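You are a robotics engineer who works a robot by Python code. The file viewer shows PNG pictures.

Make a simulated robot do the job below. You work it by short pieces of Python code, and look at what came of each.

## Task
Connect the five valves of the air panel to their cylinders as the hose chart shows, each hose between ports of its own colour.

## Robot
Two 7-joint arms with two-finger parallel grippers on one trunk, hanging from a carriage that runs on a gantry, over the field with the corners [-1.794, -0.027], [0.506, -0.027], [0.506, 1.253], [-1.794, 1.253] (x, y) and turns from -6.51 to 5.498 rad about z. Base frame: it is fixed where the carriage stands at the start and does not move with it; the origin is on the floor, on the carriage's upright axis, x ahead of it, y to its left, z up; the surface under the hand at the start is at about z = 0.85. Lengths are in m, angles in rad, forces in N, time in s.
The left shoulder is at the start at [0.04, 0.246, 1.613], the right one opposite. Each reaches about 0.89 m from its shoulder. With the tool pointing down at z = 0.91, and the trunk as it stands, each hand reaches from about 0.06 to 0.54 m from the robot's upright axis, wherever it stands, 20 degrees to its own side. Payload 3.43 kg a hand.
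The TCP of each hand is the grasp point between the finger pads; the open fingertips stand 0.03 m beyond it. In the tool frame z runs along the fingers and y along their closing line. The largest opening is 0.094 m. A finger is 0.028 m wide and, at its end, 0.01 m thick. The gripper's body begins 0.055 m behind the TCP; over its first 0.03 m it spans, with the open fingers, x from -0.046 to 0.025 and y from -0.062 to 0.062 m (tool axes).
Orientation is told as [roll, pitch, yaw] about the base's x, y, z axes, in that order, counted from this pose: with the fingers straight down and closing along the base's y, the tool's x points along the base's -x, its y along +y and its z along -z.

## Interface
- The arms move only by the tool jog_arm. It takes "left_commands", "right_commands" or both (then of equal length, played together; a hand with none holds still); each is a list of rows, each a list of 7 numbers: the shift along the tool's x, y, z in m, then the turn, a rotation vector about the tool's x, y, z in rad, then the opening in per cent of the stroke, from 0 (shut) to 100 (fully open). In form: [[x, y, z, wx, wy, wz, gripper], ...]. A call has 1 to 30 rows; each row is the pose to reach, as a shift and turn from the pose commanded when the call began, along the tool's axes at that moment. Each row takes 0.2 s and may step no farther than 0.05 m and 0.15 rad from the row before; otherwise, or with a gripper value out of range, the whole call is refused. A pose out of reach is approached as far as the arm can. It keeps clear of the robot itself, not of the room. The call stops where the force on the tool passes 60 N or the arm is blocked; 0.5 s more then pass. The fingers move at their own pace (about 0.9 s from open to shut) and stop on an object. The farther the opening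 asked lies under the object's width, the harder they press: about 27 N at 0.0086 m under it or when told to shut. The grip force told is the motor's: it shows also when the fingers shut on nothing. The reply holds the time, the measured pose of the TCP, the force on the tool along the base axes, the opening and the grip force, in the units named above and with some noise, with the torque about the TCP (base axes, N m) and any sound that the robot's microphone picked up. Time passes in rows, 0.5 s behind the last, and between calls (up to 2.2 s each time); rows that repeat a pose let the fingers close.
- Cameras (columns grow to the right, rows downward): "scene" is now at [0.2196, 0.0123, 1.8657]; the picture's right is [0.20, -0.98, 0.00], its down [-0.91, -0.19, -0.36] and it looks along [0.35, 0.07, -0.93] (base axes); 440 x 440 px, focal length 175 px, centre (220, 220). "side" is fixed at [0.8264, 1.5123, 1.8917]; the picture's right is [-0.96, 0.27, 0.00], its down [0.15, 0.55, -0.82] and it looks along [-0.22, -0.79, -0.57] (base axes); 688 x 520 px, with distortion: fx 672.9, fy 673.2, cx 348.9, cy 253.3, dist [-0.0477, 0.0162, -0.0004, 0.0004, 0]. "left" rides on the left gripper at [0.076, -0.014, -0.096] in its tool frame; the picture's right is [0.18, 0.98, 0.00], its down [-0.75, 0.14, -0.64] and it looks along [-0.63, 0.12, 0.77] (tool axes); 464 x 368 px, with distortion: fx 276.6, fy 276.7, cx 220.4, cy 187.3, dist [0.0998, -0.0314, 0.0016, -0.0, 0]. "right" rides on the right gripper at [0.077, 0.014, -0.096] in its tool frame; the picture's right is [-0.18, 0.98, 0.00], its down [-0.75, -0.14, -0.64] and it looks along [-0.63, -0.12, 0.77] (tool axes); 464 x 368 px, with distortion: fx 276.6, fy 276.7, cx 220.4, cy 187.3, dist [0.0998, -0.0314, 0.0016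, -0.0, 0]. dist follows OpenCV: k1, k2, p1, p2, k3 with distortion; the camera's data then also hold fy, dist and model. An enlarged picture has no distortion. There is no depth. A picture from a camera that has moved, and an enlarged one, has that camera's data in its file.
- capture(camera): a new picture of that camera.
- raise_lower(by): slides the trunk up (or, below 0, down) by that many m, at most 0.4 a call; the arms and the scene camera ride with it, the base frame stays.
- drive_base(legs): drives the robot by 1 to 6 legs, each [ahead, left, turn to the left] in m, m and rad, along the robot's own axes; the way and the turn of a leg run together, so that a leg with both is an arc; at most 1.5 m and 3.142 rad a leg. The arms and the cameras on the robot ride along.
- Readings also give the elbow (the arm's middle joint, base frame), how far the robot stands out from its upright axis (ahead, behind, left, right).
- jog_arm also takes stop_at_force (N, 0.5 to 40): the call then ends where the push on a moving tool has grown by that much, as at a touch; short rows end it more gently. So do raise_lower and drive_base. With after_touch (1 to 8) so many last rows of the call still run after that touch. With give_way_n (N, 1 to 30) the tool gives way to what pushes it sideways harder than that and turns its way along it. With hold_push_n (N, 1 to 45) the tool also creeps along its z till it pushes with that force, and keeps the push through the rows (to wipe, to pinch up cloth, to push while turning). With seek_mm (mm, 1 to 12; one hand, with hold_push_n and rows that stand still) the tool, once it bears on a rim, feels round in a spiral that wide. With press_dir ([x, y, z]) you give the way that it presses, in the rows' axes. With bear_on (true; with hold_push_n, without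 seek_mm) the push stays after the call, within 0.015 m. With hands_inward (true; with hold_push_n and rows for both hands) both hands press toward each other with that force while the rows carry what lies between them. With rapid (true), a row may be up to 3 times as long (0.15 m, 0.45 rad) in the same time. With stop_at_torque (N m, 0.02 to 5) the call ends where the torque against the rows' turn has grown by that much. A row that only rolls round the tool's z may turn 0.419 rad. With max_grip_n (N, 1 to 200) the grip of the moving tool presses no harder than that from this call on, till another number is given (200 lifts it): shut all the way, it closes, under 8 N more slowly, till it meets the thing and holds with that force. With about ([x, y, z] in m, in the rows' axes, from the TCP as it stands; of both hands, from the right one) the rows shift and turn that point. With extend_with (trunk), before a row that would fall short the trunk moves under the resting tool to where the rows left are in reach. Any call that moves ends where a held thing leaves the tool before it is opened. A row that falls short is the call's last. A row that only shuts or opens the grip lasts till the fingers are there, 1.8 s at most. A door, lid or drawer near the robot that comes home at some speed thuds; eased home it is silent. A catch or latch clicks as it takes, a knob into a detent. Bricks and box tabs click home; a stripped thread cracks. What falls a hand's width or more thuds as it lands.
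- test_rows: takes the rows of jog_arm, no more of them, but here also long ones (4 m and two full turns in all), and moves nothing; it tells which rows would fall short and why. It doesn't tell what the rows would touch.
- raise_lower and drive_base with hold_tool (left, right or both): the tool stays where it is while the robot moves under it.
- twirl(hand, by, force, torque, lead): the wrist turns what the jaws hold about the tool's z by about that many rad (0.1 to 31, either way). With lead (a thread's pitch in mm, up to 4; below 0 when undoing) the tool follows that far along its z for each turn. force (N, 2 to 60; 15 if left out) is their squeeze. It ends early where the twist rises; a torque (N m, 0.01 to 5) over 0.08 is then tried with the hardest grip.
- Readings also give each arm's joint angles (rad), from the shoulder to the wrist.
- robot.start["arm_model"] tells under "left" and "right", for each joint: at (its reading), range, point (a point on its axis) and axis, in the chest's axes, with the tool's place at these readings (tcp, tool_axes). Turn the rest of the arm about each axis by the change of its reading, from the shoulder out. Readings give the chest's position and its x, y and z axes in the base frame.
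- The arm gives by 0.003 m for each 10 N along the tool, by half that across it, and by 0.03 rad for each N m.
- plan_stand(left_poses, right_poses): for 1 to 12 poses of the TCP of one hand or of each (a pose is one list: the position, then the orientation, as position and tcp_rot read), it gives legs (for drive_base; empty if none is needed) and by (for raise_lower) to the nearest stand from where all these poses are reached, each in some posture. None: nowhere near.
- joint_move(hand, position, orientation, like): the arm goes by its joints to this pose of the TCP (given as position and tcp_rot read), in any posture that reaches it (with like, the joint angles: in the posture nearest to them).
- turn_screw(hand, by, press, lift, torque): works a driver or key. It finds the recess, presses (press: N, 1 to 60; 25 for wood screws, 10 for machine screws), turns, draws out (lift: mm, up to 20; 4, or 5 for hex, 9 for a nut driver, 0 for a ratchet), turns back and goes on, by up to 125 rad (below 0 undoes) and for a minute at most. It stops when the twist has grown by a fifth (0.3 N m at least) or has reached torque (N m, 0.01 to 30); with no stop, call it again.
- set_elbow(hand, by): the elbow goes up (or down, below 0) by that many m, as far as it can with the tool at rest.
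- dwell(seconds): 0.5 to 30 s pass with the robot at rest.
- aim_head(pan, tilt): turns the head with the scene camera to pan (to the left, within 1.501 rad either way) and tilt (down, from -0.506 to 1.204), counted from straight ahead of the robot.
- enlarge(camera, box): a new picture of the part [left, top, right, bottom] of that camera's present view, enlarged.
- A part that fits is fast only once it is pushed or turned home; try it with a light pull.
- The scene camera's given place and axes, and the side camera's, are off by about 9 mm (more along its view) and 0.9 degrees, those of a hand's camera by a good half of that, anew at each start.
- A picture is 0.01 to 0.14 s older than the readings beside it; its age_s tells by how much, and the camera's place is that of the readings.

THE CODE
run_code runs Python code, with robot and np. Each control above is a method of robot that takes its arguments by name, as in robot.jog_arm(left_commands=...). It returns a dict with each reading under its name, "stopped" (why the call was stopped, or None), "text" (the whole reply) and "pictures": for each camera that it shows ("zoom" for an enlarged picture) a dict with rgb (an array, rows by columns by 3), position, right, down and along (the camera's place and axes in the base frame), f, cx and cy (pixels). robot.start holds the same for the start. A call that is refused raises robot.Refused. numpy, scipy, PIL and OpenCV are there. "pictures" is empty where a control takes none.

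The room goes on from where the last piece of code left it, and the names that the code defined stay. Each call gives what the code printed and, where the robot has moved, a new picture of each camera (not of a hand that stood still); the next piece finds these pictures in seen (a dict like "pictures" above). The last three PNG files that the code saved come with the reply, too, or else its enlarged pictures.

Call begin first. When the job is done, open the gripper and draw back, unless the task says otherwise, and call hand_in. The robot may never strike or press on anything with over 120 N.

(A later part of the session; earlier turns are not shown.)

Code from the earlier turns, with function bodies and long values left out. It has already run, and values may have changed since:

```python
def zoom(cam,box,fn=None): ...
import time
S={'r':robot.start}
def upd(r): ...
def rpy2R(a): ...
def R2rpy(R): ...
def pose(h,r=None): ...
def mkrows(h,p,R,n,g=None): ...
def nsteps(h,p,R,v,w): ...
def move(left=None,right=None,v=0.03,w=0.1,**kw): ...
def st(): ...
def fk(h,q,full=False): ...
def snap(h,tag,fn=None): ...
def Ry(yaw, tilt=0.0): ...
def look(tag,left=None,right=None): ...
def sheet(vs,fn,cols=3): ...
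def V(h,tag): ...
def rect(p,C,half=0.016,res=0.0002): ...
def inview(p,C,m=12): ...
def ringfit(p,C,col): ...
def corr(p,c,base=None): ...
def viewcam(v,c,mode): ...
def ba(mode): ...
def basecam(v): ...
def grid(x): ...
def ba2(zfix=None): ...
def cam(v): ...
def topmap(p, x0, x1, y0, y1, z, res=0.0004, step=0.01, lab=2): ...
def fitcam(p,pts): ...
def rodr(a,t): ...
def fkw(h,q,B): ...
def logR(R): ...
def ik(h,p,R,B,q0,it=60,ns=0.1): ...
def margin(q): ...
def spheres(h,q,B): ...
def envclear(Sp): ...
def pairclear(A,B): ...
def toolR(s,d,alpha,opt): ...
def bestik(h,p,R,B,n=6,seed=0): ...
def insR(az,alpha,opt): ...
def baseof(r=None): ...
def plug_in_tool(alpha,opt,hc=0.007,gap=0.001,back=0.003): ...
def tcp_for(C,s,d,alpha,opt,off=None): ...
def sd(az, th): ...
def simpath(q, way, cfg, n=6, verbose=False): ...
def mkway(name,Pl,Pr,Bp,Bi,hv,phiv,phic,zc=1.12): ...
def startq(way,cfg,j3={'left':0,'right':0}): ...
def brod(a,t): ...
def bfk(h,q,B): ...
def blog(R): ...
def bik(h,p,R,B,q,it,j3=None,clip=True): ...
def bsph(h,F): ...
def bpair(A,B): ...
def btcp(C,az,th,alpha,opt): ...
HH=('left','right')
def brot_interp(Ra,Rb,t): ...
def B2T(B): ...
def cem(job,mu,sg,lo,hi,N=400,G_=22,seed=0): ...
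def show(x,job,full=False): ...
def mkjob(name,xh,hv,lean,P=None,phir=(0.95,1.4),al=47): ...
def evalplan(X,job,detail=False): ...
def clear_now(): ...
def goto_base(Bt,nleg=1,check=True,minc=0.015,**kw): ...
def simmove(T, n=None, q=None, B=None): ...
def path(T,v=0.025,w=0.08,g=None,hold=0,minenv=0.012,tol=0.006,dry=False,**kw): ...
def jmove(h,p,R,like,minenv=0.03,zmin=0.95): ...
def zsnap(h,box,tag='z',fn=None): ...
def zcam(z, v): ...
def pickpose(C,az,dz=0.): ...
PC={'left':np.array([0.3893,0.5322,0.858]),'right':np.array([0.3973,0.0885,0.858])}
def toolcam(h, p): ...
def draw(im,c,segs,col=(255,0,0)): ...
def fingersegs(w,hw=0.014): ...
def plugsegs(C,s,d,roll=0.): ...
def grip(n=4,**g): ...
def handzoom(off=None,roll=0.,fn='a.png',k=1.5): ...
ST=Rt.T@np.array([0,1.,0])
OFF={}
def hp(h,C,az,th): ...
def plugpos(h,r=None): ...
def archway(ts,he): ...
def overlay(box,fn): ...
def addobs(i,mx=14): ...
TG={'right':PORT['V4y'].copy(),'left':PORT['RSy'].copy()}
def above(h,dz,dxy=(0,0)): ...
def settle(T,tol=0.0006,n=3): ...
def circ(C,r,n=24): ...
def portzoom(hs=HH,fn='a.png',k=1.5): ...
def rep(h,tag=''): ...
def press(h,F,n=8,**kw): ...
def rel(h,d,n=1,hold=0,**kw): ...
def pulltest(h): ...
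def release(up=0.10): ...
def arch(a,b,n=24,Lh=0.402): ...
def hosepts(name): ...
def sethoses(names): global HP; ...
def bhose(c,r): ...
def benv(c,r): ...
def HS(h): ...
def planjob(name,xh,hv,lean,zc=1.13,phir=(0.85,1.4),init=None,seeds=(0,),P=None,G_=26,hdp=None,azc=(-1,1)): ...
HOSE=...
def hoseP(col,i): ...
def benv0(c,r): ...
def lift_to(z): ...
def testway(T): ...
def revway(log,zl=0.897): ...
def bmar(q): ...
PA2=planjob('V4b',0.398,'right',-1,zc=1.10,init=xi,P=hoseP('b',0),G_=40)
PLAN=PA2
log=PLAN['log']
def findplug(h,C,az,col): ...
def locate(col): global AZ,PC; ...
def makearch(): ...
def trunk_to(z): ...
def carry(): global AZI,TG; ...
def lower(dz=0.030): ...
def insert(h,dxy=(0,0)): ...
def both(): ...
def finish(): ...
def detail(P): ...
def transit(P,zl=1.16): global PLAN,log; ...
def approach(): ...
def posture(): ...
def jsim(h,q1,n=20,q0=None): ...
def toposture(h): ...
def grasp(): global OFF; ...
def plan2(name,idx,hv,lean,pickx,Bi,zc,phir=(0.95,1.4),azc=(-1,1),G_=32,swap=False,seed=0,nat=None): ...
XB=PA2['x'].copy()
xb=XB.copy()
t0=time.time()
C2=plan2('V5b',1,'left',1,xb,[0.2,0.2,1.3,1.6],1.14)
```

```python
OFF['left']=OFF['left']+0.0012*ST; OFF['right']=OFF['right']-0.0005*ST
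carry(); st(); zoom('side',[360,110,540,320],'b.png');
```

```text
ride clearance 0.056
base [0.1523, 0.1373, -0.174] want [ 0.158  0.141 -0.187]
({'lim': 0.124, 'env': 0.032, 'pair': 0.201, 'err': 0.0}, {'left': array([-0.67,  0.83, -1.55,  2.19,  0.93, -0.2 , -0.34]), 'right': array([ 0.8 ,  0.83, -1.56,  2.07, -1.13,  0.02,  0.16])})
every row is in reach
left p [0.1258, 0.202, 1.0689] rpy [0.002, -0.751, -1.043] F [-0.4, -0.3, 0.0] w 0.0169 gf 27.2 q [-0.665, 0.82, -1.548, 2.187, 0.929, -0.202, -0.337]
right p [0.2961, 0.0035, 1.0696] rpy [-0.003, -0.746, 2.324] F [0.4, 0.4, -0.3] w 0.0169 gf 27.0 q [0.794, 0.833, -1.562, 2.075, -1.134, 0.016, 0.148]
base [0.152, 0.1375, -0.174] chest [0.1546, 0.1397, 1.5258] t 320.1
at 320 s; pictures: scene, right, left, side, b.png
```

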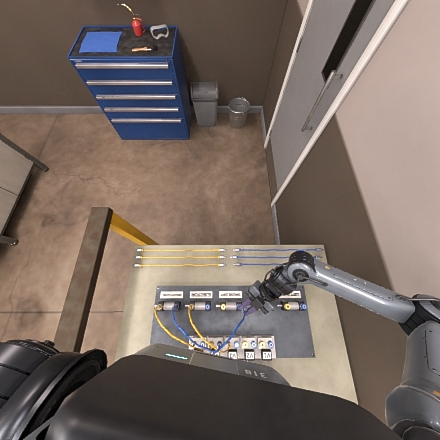

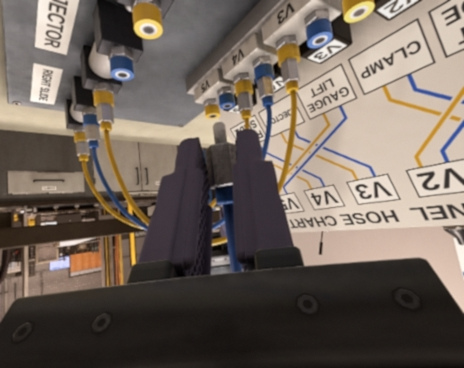

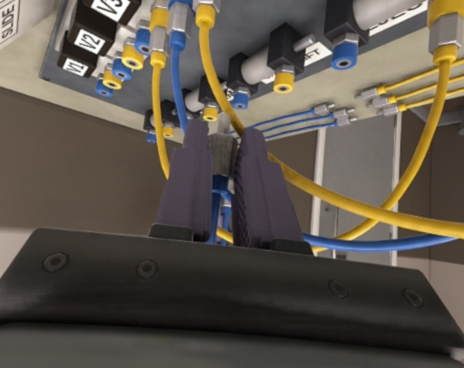

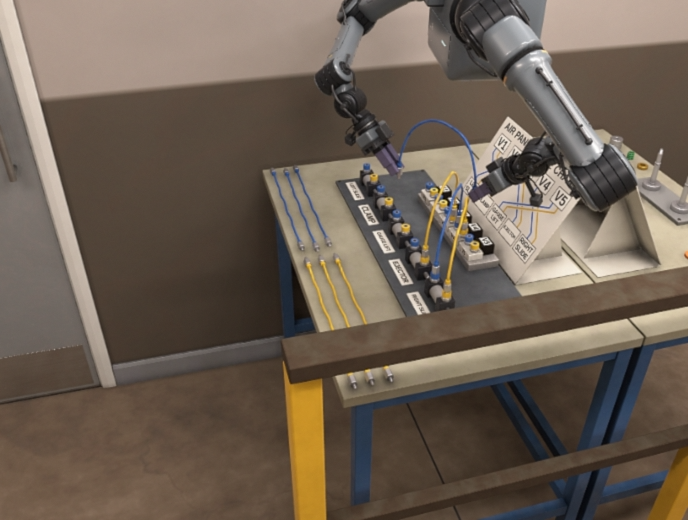

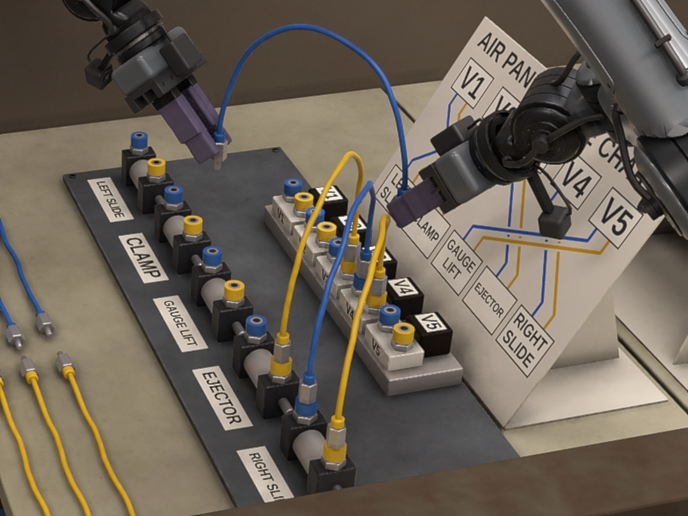

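```python
T={'left':[above('left',0.12,(-0.012,0)),above('left',0.065,(-0.012,0))],'right':[above('right',0.12),above('right',0.065)]}
print(simmove(T)); path(T,v=0.01); rep('left'); lower(); zoom('side',[360,110,540,320],'b.png');
```

```text
({'lim': 0.342, 'env': 0.034, 'pair': 0.213, 'err': 0.0}, {'left': array([-0.62,  0.75, -1.52,  1.97,  0.86, -0.16, -0.18]), 'right': array([ 0.72,  0.77, -1.61,  1.88, -1.06,  0.  ,  0.  ])})
 left plug-port mm [-10.5   1.7  65.7] F [-0.1, 0.3, -0.8] T [0.02, 0.0, 0.03] w 0.0169 []
({'lim': 0.408, 'env': 0.035, 'pair': 0.205, 'err': 0.0}, {'left': array([-0.56,  0.7 , -1.47,  1.81,  0.77, -0.13, -0.06]), 'right': array([ 0.67,  0.69, -1.65,  1.69, -1.  ,  0.02, -0.12])})
every row is in reach
 left plug-port mm [-0.4 -0.1 30.1] F [-0.4, -0.1, -1.0] T [0.04, -0.04, 0.01] w 0.0169 []
 right plug-port mm [-2.1  1.8 29.5] F [0.3, -0.4, 0.0] T [-0.02, 0.01, 0.01] w 0.0169 []
({'left': 0.042, 'right': 0.065}, 0.204)
at 325 s; pictures: scene, right, left, side, a.png, b.png
```

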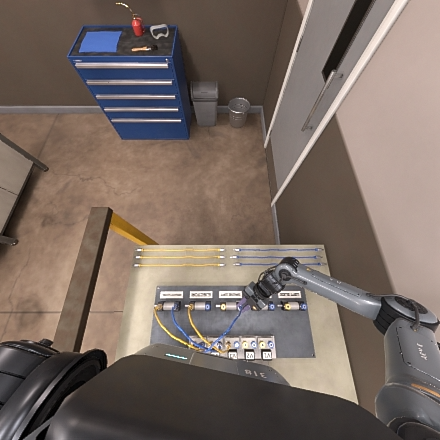

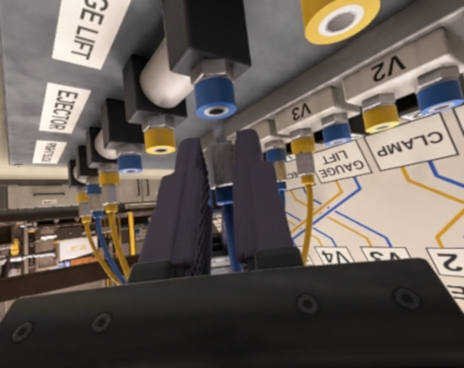

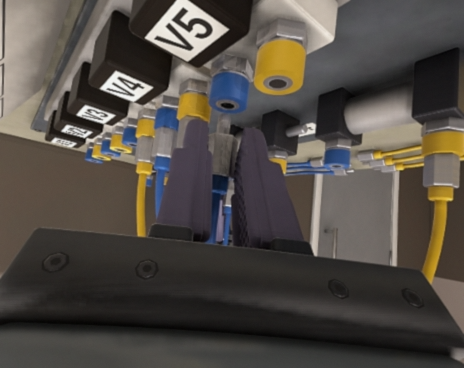

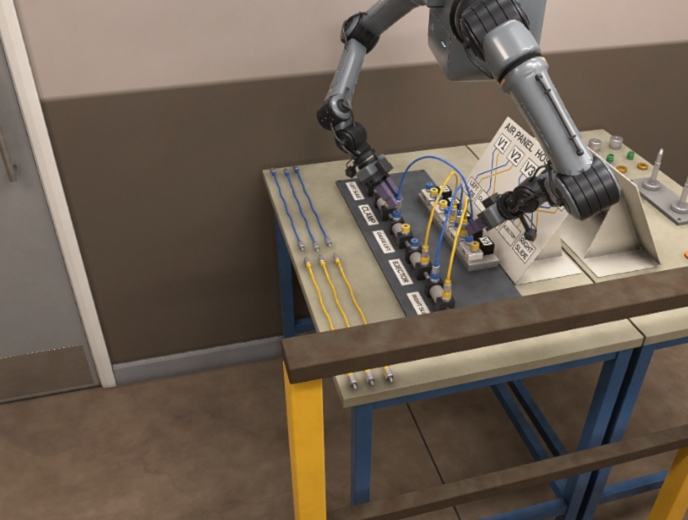

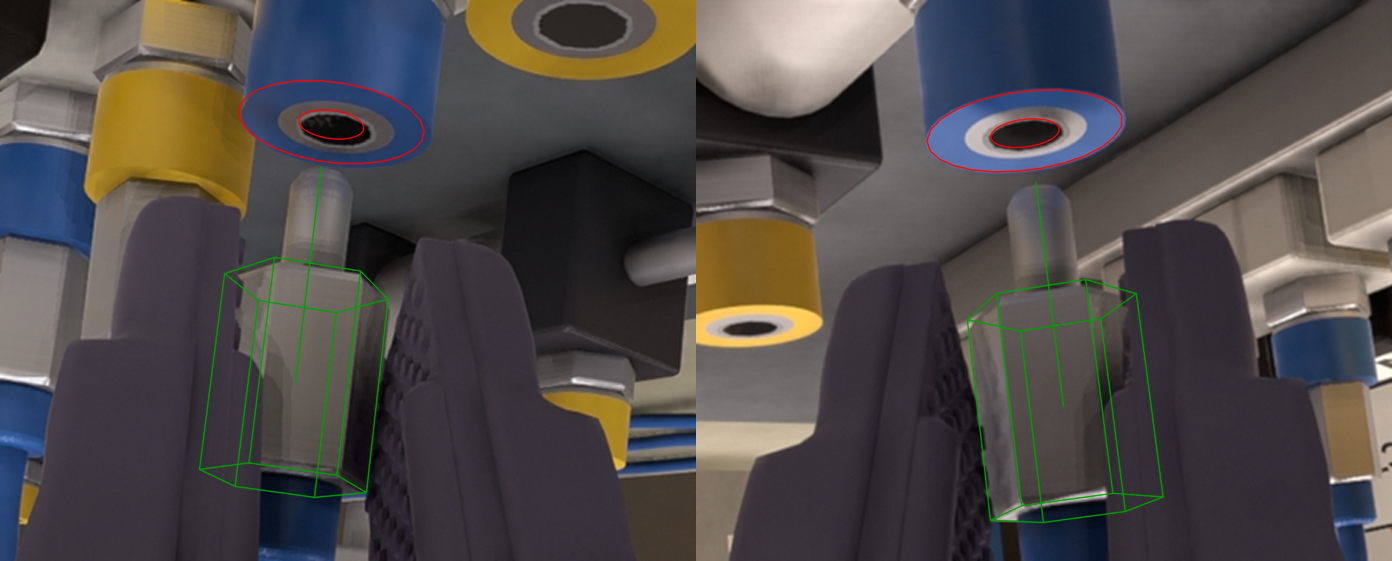

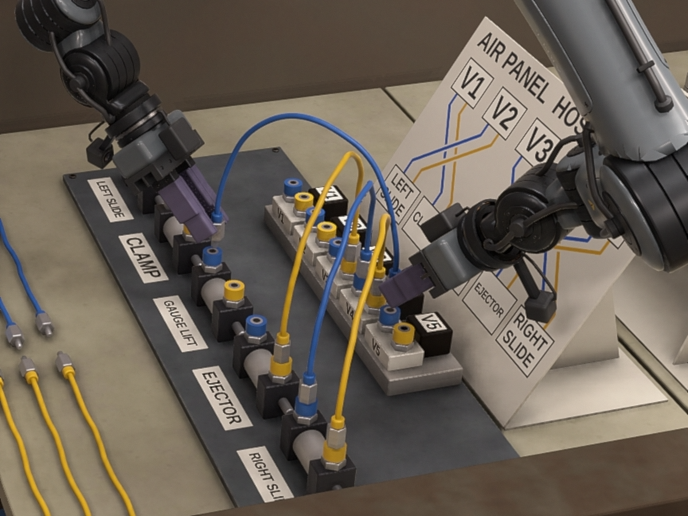

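```python
def insert(h,dxy=(0,0)):
    for k in range(3):
        e=(plugpos(h)-TG[h])[:2]-np.array(dxy)
        if np.linalg.norm(e)<0.0013: break
        rel(h,np.r_[-e*0.8,0],1,2); rep(h,'centre')
    r=path({h:[above(h,0.008,dxy)]},v=0.001,stop_at_force=7); rep(h,'enter')
    dz=(plugpos(h)-TG[h])[2]
    if dz>0.0195: print('NOT ENTERED'); return False
    r=press(h,18); snapd='snap' in r['text']
    if not snapd: print('NO SNAP'); return False
    ok=pulltest(h); print(h,'holds',ok); return ok
ok=both(); print(ok)
```

```text
STOPPED: stopped in row 17 (left hand): the force on the tool changed by as much as was asked; the commanded pose now lies on the row's line, as far along as the tool got
enter left plug-port mm [ 1.8  0.3 16.6] F [-0.9, 0.5, -0.1] T [0.0, -0.03, 0.0] w 0.0169 []
press left plug-port mm [ 0.5 -0.7 10.7] F [0.3, 1.7, 13.4] T [-0.19, -0.15, -0.02] w 0.0169 ['heard: snap']
    ['heard: snap']
pull left plug-port mm [ 0.7 -0.8 10.7] F [0.4, -2.3, -4.4] T [0.0, 0.04, -0.03] w 0.0169 []
relax left plug-port mm [ 0.6 -0.8 10.7] F [-0.1, -0.4, -1.1] T [-0.01, 0.04, -0.05] w 0.0169 []
left holds True
centre right plug-port mm [ 0.2  0.3 30.1] F [-0.3, 1.0, -0.3] T [-0.03, -0.01, 0.03] w 0.0169 []
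STOPPED: stopped in row 18 (right hand): the force on the tool changed by as much as was asked; the commanded pose now lies on the row's line, as far along as the tool got
enter right plug-port mm [-0.2 -0.5 16.7] F [0.8, -0.1, -1.7] T [0.0, 0.0, 0.01] w 0.0169 []
press right plug-port mm [ 0.9 -0.7 10.5] F [1.0, -1.6, 13.0] T [0.14, 0.18, 0.02] w 0.0169 ['heard: snap']
    ['heard: snap']
pull right plug-port mm [ 0.7 -0.6 10.5] F [2.0, -1.7, -4.1] T [-0.08, -0.06, 0.0] w 0.0169 []
relax right plug-port mm [ 0.7 -0.5 10.6] F [3.0, -1.9, -0.9] T [-0.13, -0.03, 0.0] w 0.0169 []
right holds True
True
at 342 s; pictures: scene, right, left, side, a.png
```

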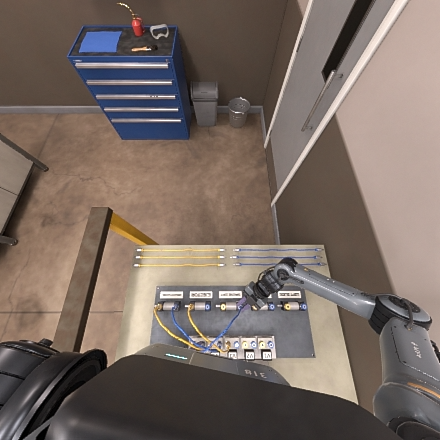

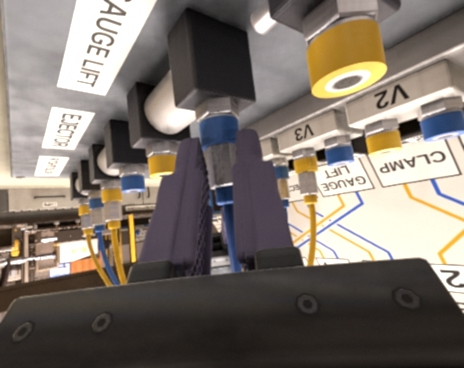

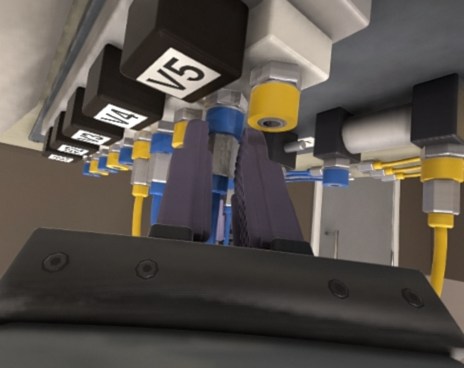

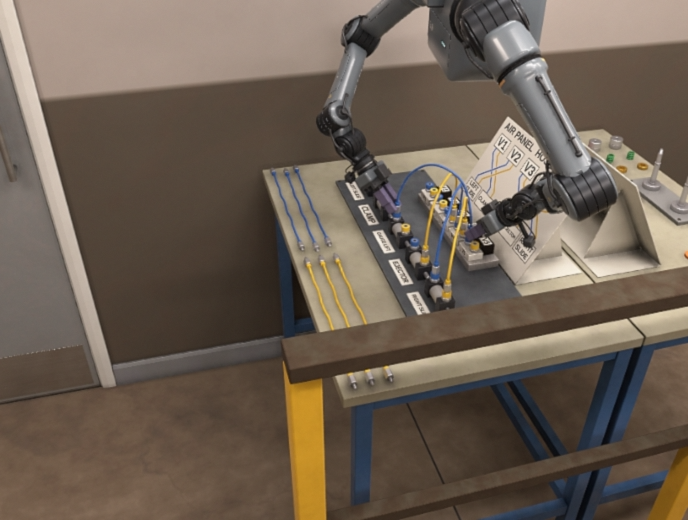

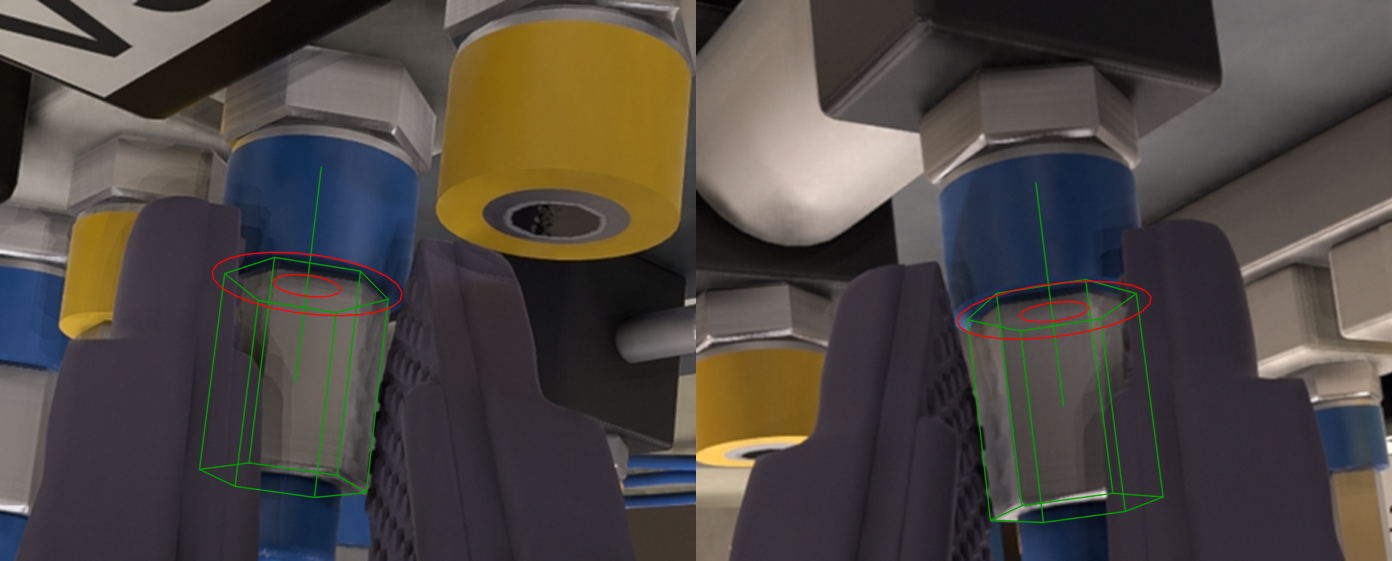

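```python
finish()
for i in range(2,5): HOSE['b'][i]=tuple((e[0],e[1]+0.004) for e in HOSE['b'][i])
xb=C2['x'].copy(); xb[0]+=0.035
t0=time.time()
D1=plan2('V3b',2,'right',-1,xb,[0.1,0.05,-1.2,1.58],1.13,phir=(1.0,1.4),azc=(-0.3,0.65)); print(time.time()-t0)
zoom('side',[360,110,540,320],'b.png');
```

```text
out left plug-port mm [-14.4  25.1  40.5] F [0.6, -0.2, -0.4] T [0.01, -0.05, 0.0] w 0.0261 []
out right plug-port mm [ 18.2 -19.9  40.1] F [0.2, -0.6, 0.6] T [0.01, -0.01, -0.01] w 0.0259 []
['V4y', 'V4b', 'V3y', 'V5b'] ({'left': 0.058, 'right': 0.026}, 0.258)
V3b right ['B', 'B'] {'lim': 0.106, 'env': 0.032, 'pair': 0.051, 'body': 0.107, 'err': 0.0, 'rate': 0.264, 'sc': 0.291} Bp [ 0.4  -0.02 -1.21  1.61] Bi [ 0.16  0.17 -1.43  1.53] az [4.18 0.61] [0.08 0.13 0.12]
    pick [-0.28 -0.11 -0.65  0.96  0.34 -1.58  0.01] [ 0.65 -0.11 -2.34  0.7  -0.31 -1.05 -0.29] 0.041 0.051
    ins [-0.43  0.99 -1.41  1.93  0.47 -0.1   0.02] [ 0.48  0.59 -1.44  1.67 -1.1  -0.14 -0.12] 0.033 0.181
arch [0.369 0.141 0.552 0.032 0.335 0.605]
arch [0.364 0.144 0.528 0.033 0.331 0.564]
morph [0.196 0.075 0.347 0.166 0.012 0.144]
ins [0.238 0.018 0.587 0.033 0.026 0.37 ]
20.596771717071533
at 346 s; pictures: scene, right, left, side, b.png
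```

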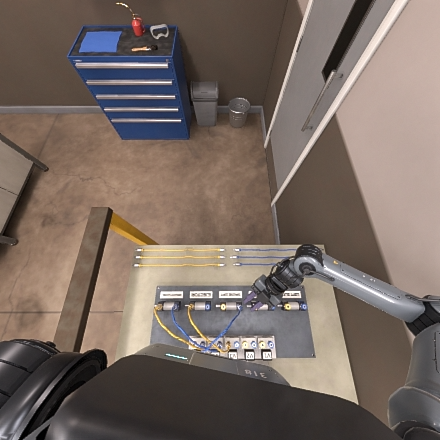

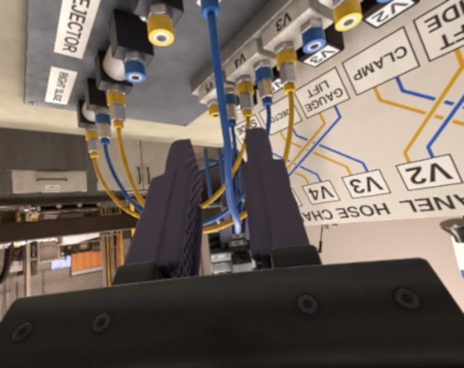

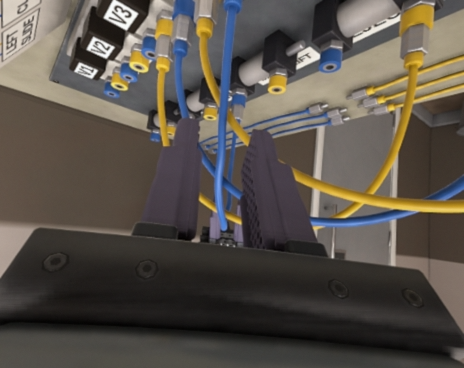

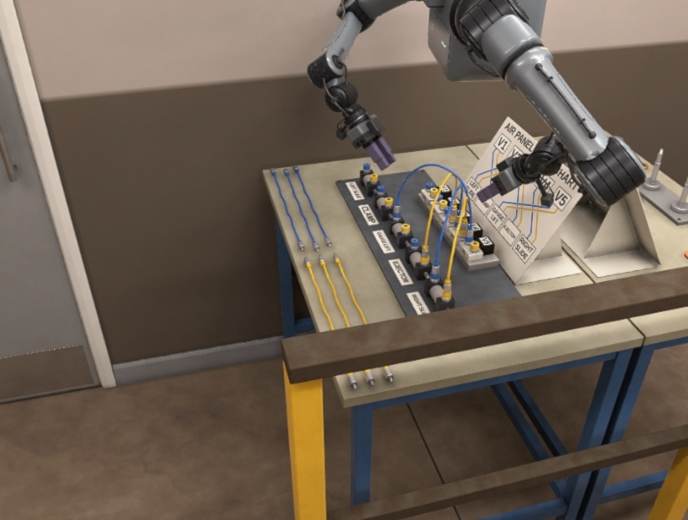

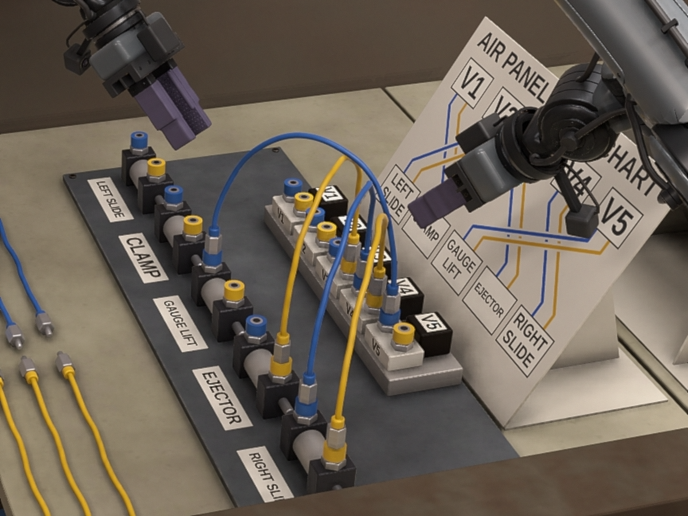

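```python
def transit(P,zl=1.16,minc=0.022):
    global PLAN,log
    PLAN=P; x=P['x']; log=P['log']
    if x[3]>baseof()[3]: trunk_to(x[3])
    if min(pose(h)[0][2] for h in HH)<zl-0.01: lift_to(zl)
    b=np.array(S['r']['robot x, y, heading']); goto_base(x[:4],min(6,int(abs(x[2]-b[2])/0.5)+1),minc=minc); upd(robot.dwell(seconds=0.5))
    if x[3]<baseof()[3]-0.006: trunk_to(x[3])
transit(D1); posture(); approach()
```

```text
ride clearance -0.052
Traceback (most recent call last):
  File "code77", line 9, in <module>
    transit(D1); posture(); approach()
    ~~~~~~~^^^^
  File "code77", line 7, in transit
    b=np.array(S['r']['robot x, y, heading']); goto_base(x[:4],min(6,int(abs(x[2]-b[2])/0.5)+1),minc=minc); upd(robot.dwell(seconds=0.5))
                                               ~~~~~~~~~^^^^^^^^^^^^^^^^^^^^^^^^^^^^^^^^^^^^^^^^^^^^^^^^^^
  File "code25", line 13, in goto_base
    print('ride clearance',round(e,3)); assert e>minc
                                               ^^^^^^
AssertionError
at 348 s; pictures: scene, right, left, side
```

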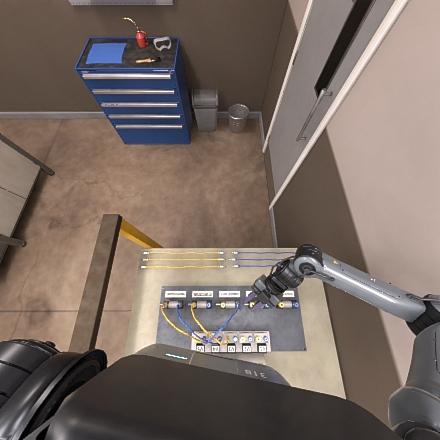

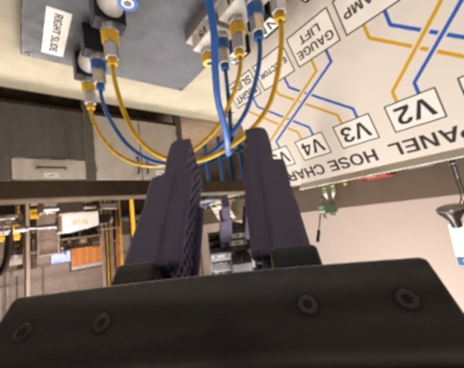

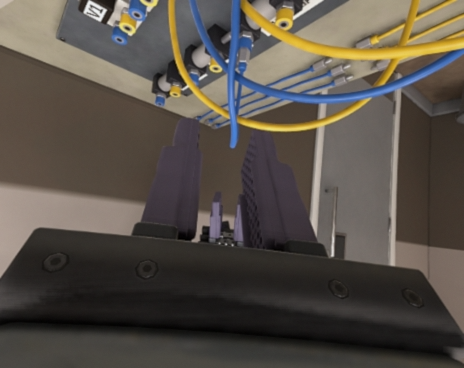

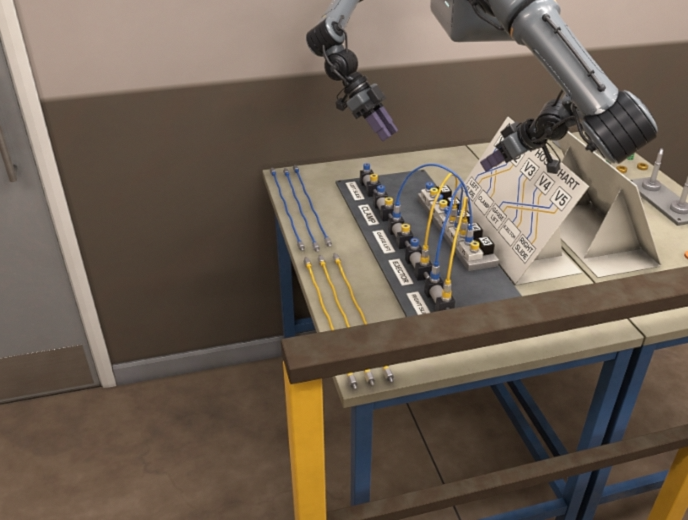

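```python
def toposture(h,i=12):
    q=log[i][1][h]; F=bfk(h,q[None],baseof()[None]); p,R=F[0][0],F[1][0]; good=lambda o:o['env']>0.04 and o['pair']>0.04 and o['zmin']>0.97
    if good(jsim(h,q)): return jmove(h,p,R,q,zmin=0.97)
    p0,Ra=pose(h); p1=np.r_[p[:2],max(p0[2],p[2])]
    for t in (0.3,0.45,0.6,0.75,0.9,1):
        T={h:[(p0*(1-t)+p1*t,brot_interp(Ra[None],R[None],t)[0])]}; s,qe=simmove(T)
        if s['lim']>0.06 and s['env']>0.04 and s['pair']>0.04 and s['err']<0.002 and good(jsim(h,q,q0=qe[h])):
            assert 'every row' in testway(T); path(T); return jmove(h,p,R,q,zmin=0.97)
    raise RuntimeError('no way '+str(jsim(h,q)))
def staged(P,dx=0.,dy=0.15,zl=1.16):
    global PLAN,log
    PLAN=P; x=P['x']; log=P['log']
    if x[3]>baseof()[3]: trunk_to(x[3])
    if min(pose(h)[0][2] for h in HH)<zl-0.015: lift_to(zl)
    b=np.array(S['r']['robot x, y, heading']); goto_base(x[:3]+[dx,dy,0],min(6,int(abs(x[2]-b[2])/0.5)+1),minc=0.022); upd(robot.dwell(seconds=0.5))
    posture(); goto_base(x[:3],1,minc=0.022); upd(robot.dwell(seconds=0.5))
staged(D1); approach()
```

```text
ride clearance 0.005
Traceback (most recent call last):
  File "code78", line 18, in <module>
    staged(D1); approach()
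    ~~~~~~^^^^
  File "code78", line 16, in staged
    b=np.array(S['r']['robot x, y, heading']); goto_base(x[:3]+[dx,dy,0],min(6,int(abs(x[2]-b[2])/0.5)+1),minc=0.022); upd(robot.dwell(seconds=0.5))
                                               ~~~~~~~~~^^^^^^^^^^^^^^^^^^^^^^^^^^^^^^^^^^^^^^^^^^^^^^^^^^^^^^^^^^^^^
  File "code25", line 13, in goto_base
    print('ride clearance',round(e,3)); assert e>minc
                                               ^^^^^^
AssertionError
at 348 s; pictures: none, as the robot has not moved
```

```python
def ridec(a,b,z=None):
    z=baseof()[3] if z is None else z; t=np.linspace(0,1,15)[:,None]; B=np.c_[np.array(a)*(1-t)+np.array(b)*t,np.full(15,z)]
    return min(benv(*bsph(h,bfk(h,np.tile(S['r'][h+'_joint angles'],(15,1)),B))).min() for h in HH)
def smart_base(Bt,want=0.04):
    b=np.array(S['r']['robot x, y, heading']); Bt=np.array(Bt[:3],float); lim=min(want,ridec(b,b)-0.001,ridec(Bt,Bt)-0.001)
    assert lim>0.02,lim
    nl=lambda a,c:min(6,int(abs(a[2]-c[2])/0.5)+1)
    if ridec(b,Bt)>=lim: return goto_base(Bt,nl(b,Bt),minc=0.02)
    best=None
    for f in (0,0.5,1):
        for dy in (0.05,0.1,0.15,0.2,0.25,-0.1):
            for dx in (0,0.1,-0.1):
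                m=b*(1-f)+Bt*f+[dx,dy,0]
                if m[1]<-0.02 or m[0]>0.5: continue
                c=min(ridec(b,m),ridec(m,Bt))
                if c>=lim and (best is None or np.hypot(dx,dy)<best[0]): best=(np.hypot(dx,dy),m)
    assert best is not None
    goto_base(best[1],nl(b,best[1]),minc=0.02); return goto_base(Bt,nl(best[1],Bt),minc=0.018)
def staged(P,dx=0.,dy=0.15,zl=1.16):
    global PLAN,log
    PLAN=P; x=P['x']; log=P['log']
    if x[3]>baseof()[3]: trunk_to(x[3])
    if min(pose(h)[0][2] for h in HH)<zl-0.015: lift_to(zl)
    smart_base(x[:3]+[dx,dy,0]); upd(robot.dwell(seconds=0.5))
    posture()
    if dx or dy: smart_base(x[:3]); upd(robot.dwell(seconds=0.5))
staged(D1); approach()
```

```text
ride clearance 0.023
base [0.1523, 0.191, -0.179] want [ 0.152  0.188 -0.174]
ride clearance 0.043
base [0.409, 0.1297, -1.209] want [ 0.404  0.134 -1.208]
left [-1.03  0.86 -1.46  1.8   1.36  0.26  0.33] [0.] {'env': 0.101, 'pair': 0.258, 'zmin': 1.103}
  got [-1.016, 0.867, -1.473, 1.803, 1.367, 0.257, 0.33] [ 0.0006 -0.0001 -0.001 ]
right [ 0.62 -0.   -1.54  1.64 -1.36 -0.24  0.28] [0.] {'env': 0.152, 'pair': 0.181, 'zmin': 1.096}
  got [0.744, -0.009, -1.67, 1.66, -1.234, -0.141, 0.333] [-0.0008  0.0004  0.0005]
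ride clearance 0.06
base [0.4023, -0.0124, -1.211] want [ 0.404 -0.016 -1.208]
({'lim': 0.046, 'env': 0.024, 'pair': 0.052, 'err': 0.0}, {'left': array([-0.27, -0.1 , -0.64,  0.97,  0.29, -1.6 ,  0.05]), 'right': array([ 0.66, -0.14, -2.38,  0.67, -0.38, -1.01, -0.21])})
every row is in reach
({'left': 0.175, 'right': 0.041}, 0.053)
left plug [0.4749 0.0169 0.858 ] shift mm -2.1 -0.9 collar w 11.5
right plug [ 0.4746 -0.4259  0.858 ] shift mm 0.9 1.6 collar w 11.4
at 367 s; pictures: scene, right, left, side, a.png
```

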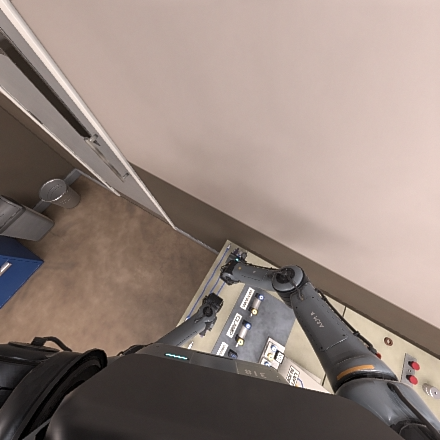

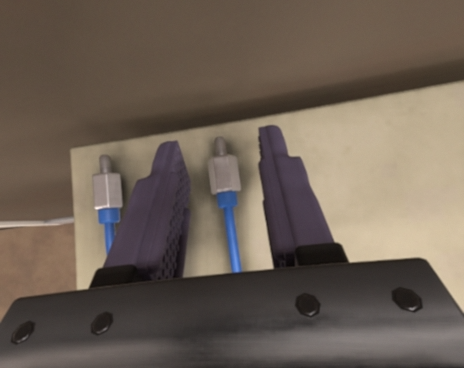

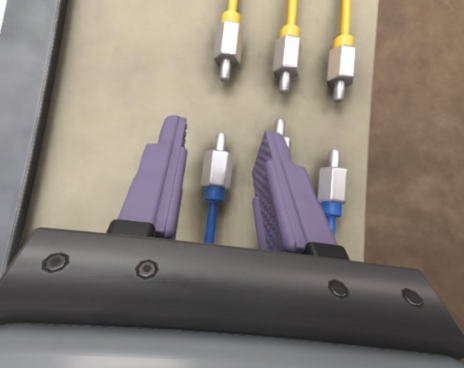

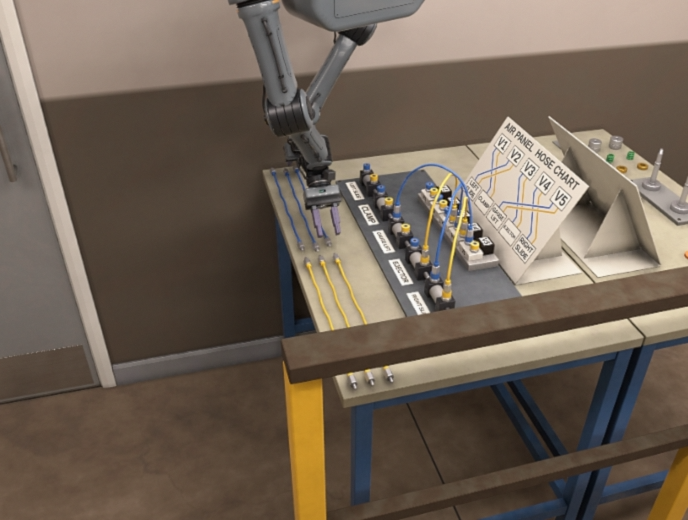

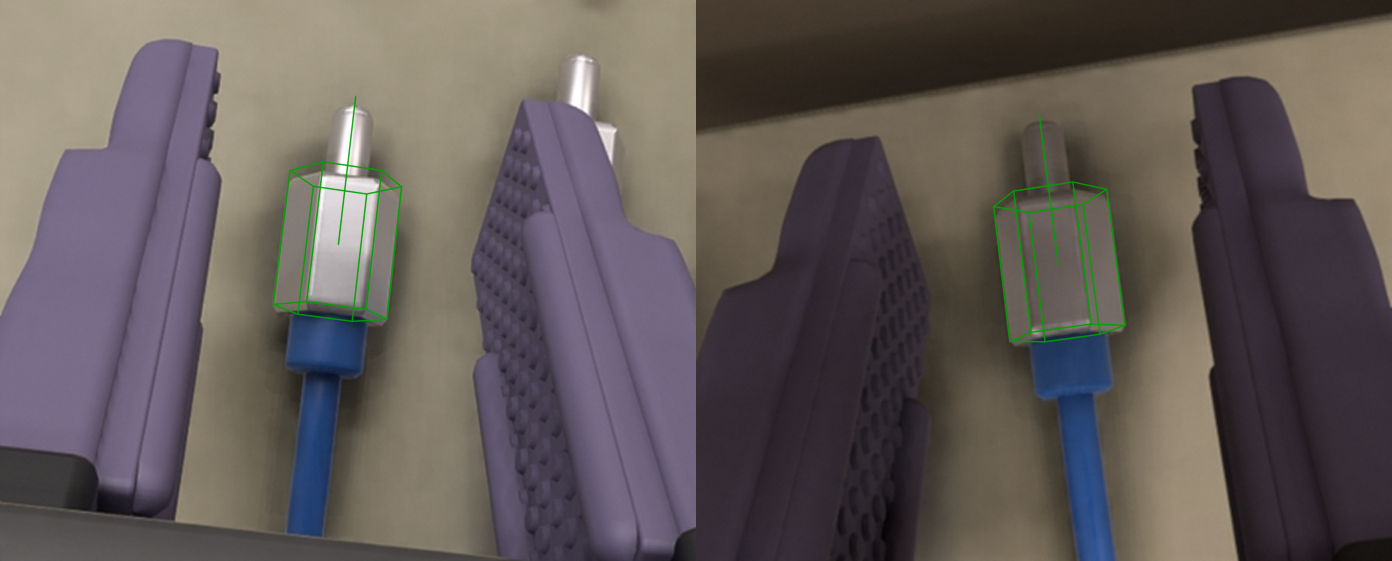

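```python
grasp(); makearch()
```

```text
left pos err [ 0.7 -0.3  0.1] [0.4, 0.4, -0.5]
right pos err [ 0.5 -2.2 -0.2] [-1.0, -0.4, 1.8]
OFF {'left': array([-0.0058,  0.    ,  0.0277]), 'right': array([-0.0072,  0.    ,  0.026 ])} [0.0172, 0.017] [[-0.1, 0.9, 0.3], [0.2, 0.4, 0.2]]
({'lim': 0.067, 'env': 0.039, 'pair': 0.047, 'err': 0.0}, {'left': array([-0.97,  0.87, -1.53,  1.81,  1.4 ,  0.23,  0.33]), 'right': array([ 0.62, -0.01, -1.53,  1.62, -1.37, -0.23,  0.27])})
every row is in reach
left p [0.5544, 0.2068, 1.1486] rpy [0.005, -0.75, -1.579] F [0.3, -0.5, -0.5] w 0.0172 gf 27.2 q [-0.998, 0.871, -1.491, 1.824, 1.374, 0.236, 0.312]
right p [0.5536, -0.0309, 1.1463] rpy [0.008, -0.752, 1.571] F [-0.8, 0.9, 0.6] w 0.017 gf 26.8 q [0.731, -0.012, -1.656, 1.639, -1.255, -0.14, 0.318]
base [0.4022, -0.0129, -1.211] chest [0.4013, -0.0103, 1.61] t 382.3
({'left': 0.238, 'right': 0.068}, 0.179)
at 382 s; pictures: scene, right, left, side, a.png
```

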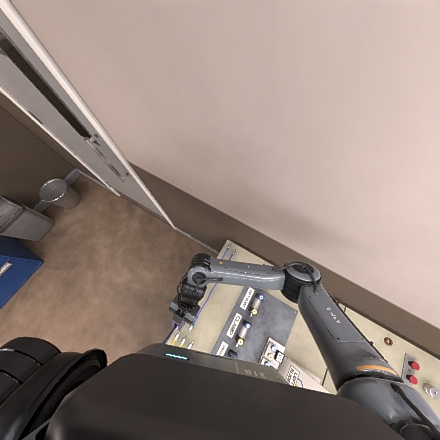

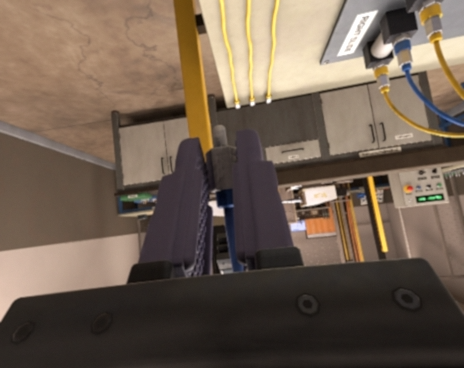

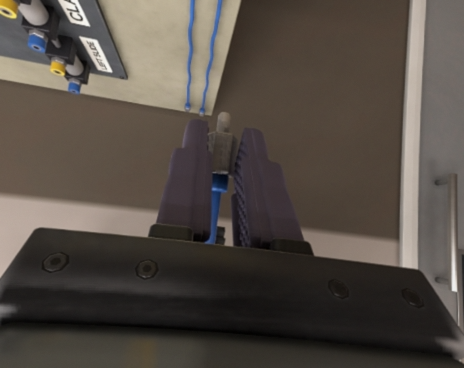

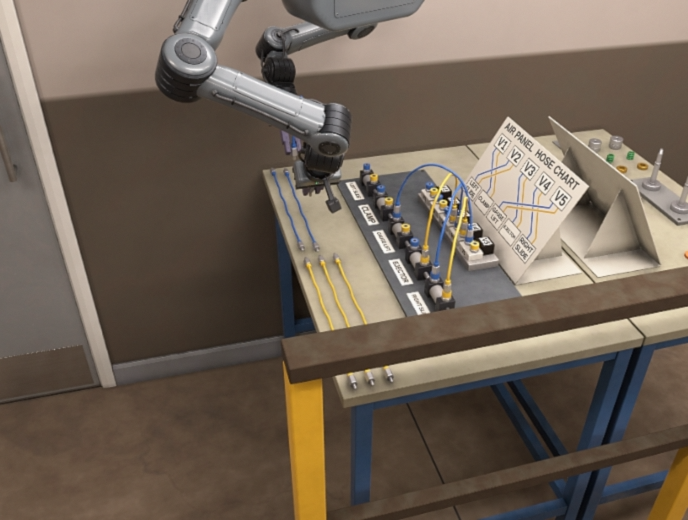

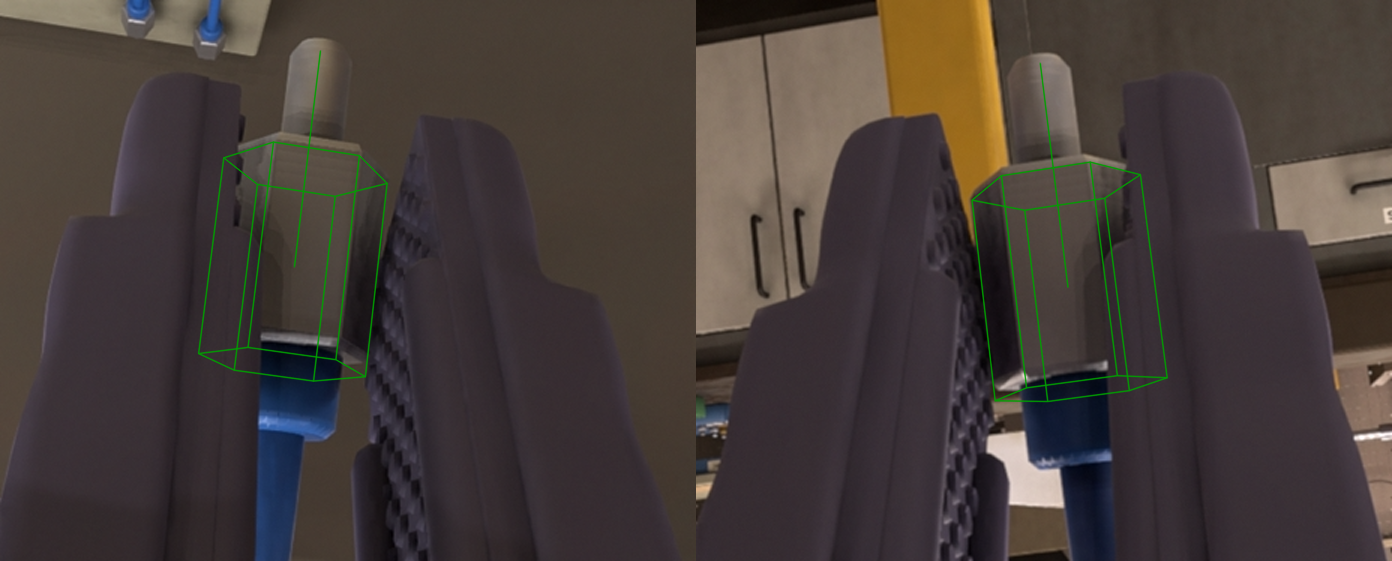

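```python
OFF['left']=OFF['left']+0.0018*ST; OFF['right']=OFF['right']+0.0012*ST
carry(); lower(); zoom('side',[360,110,540,320],'b.png');
```

```text
ride clearance 0.066
base [0.1582, 0.1757, -1.434] want [ 0.163  0.165 -1.432]
({'lim': 0.146, 'env': 0.034, 'pair': 0.168, 'err': 0.0}, {'left': array([-0.49,  1.21, -1.46,  2.32,  0.59, -0.23, -0.12]), 'right': array([ 0.72,  0.7 , -1.53,  2.05, -1.14, -0.08,  0.24])})
every row is in reach
({'lim': 0.248, 'env': 0.033, 'pair': 0.179, 'err': 0.0}, {'left': array([-0.4 ,  1.  , -1.41,  1.93,  0.46, -0.11,  0.04]), 'right': array([ 0.61,  0.58, -1.62,  1.66, -0.99, -0.06, -0.06])})
every row is in reach
 left plug-port mm [-1.1 -1.4 29.7] F [-0.8, 0.1, -0.6] T [-0.02, 0.01, 0.01] w 0.0172 []
 right plug-port mm [-1.3 -2.  31. ] F [0.5, -0.9, -0.8] T [-0.02, 0.01, -0.03] w 0.017 []
({'left': 0.044, 'right': 0.041}, 0.18)
at 394 s; pictures: scene, right, left, side, a.png, b.png
```

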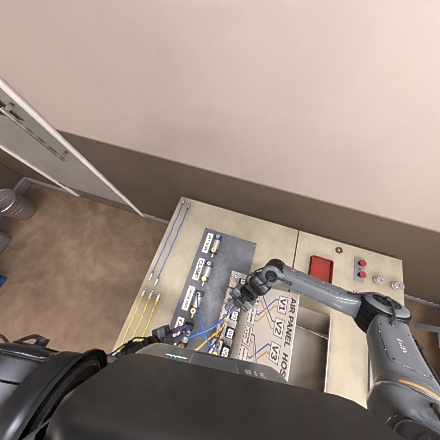

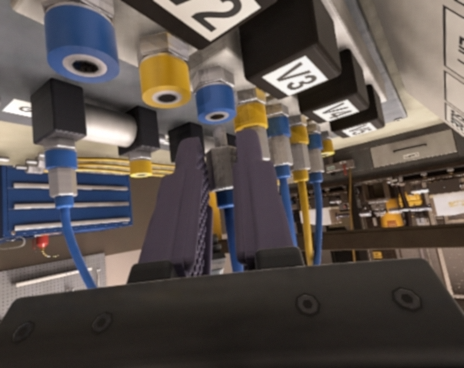

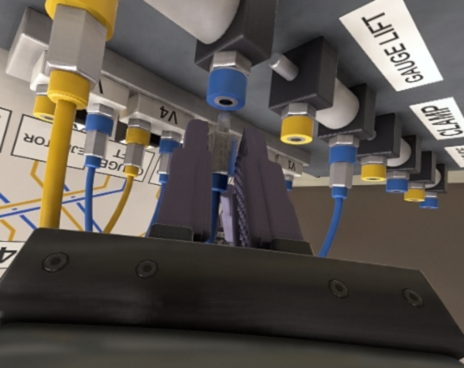

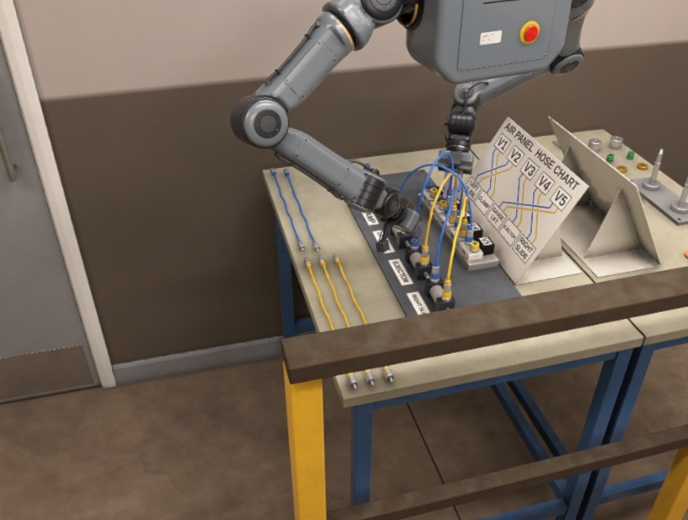

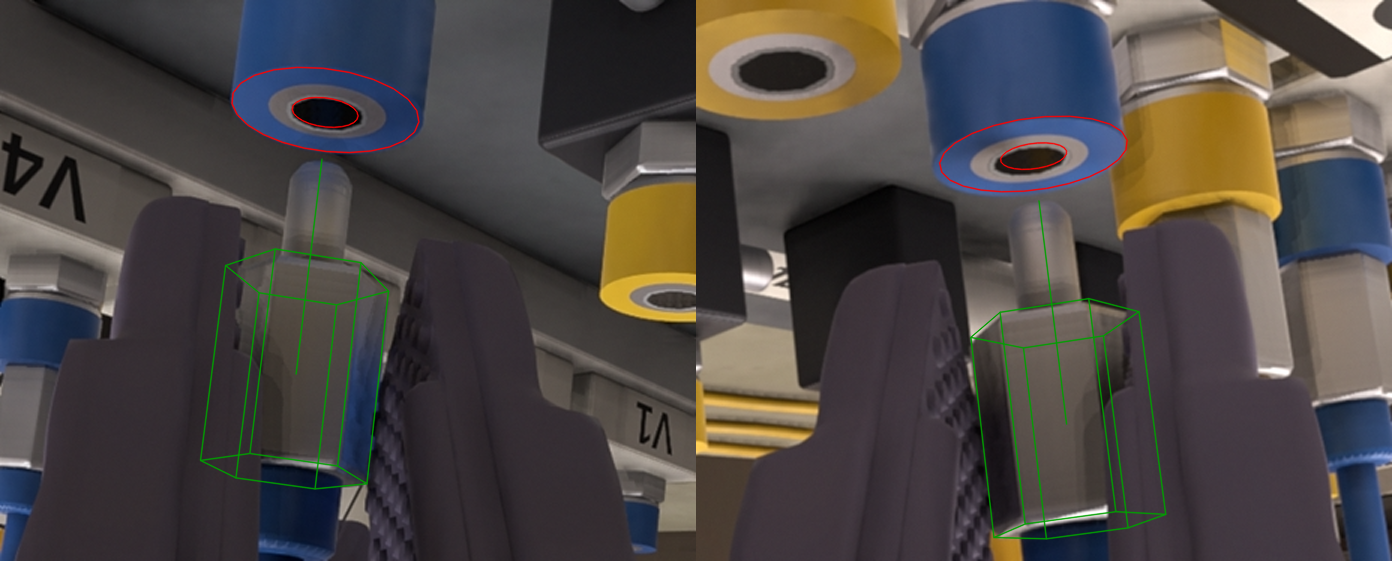

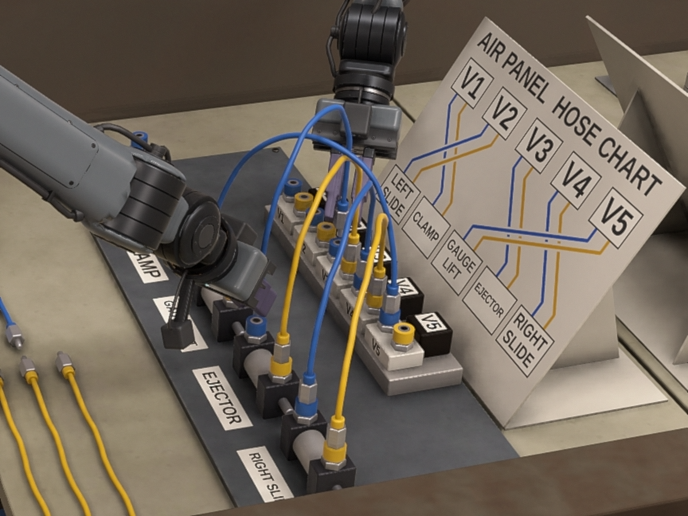

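```python
ok=both(); print(ok)
```

```text
centre right plug-port mm [-0.7  0.1 31. ] F [0.1, -0.3, -0.1] T [0.02, 0.02, -0.01] w 0.017 []
STOPPED: stopped in row 18 (right hand): the force on the tool changed by as much as was asked; the commanded pose now lies on the row's line, as far along as the tool got
enter right plug-port mm [-0.1  0.4 18. ] F [-0.2, -0.2, 0.1] T [0.03, 0.01, 0.03] w 0.017 []
press right plug-port mm [ 1.5 -0.9 10.5] F [-2.0, 0.5, 17.2] T [0.3, -0.12, 0.04] w 0.017 ['heard: snap']
    ['heard: snap']
pull right plug-port mm [ 1.5 -0.6 10.5] F [-0.7, 0.0, -4.2] T [-0.04, 0.01, -0.01] w 0.017 []
relax right plug-port mm [ 1.4 -0.6 10.5] F [1.0, -1.8, -1.3] T [-0.04, -0.02, -0.01] w 0.017 []
right holds True
centre left plug-port mm [ 0.9  0.  29.6] F [-0.1, -0.1, -0.7] T [0.03, -0.02, 0.0] w 0.0172 []
STOPPED: stopped in row 17 (left hand): the force on the tool changed by as much as was asked; the commanded pose now lies on the row's line, as far along as the tool got
enter left plug-port mm [ 0.9  0.3 16.9] F [-0.6, 1.0, 0.2] T [0.03, 0.04, -0.01] w 0.0172 []
press left plug-port mm [-0.1  0.5 11. ] F [2.8, 2.2, 17.4] T [-0.18, 0.29, 0.0] w 0.0172 ['heard: snap']
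    ['heard: snap']
pull left plug-port mm [-0.2  0.4 11.1] F [-1.0, 0.4, -4.6] T [0.05, 0.0, -0.03] w 0.0172 []
relax left plug-port mm [-0.2  0.3 11.1] F [0.8, 1.7, -0.8] T [0.03, 0.0, -0.05] w 0.0172 []
left holds True
True
at 413 s; pictures: scene, right, left, side, a.png
```

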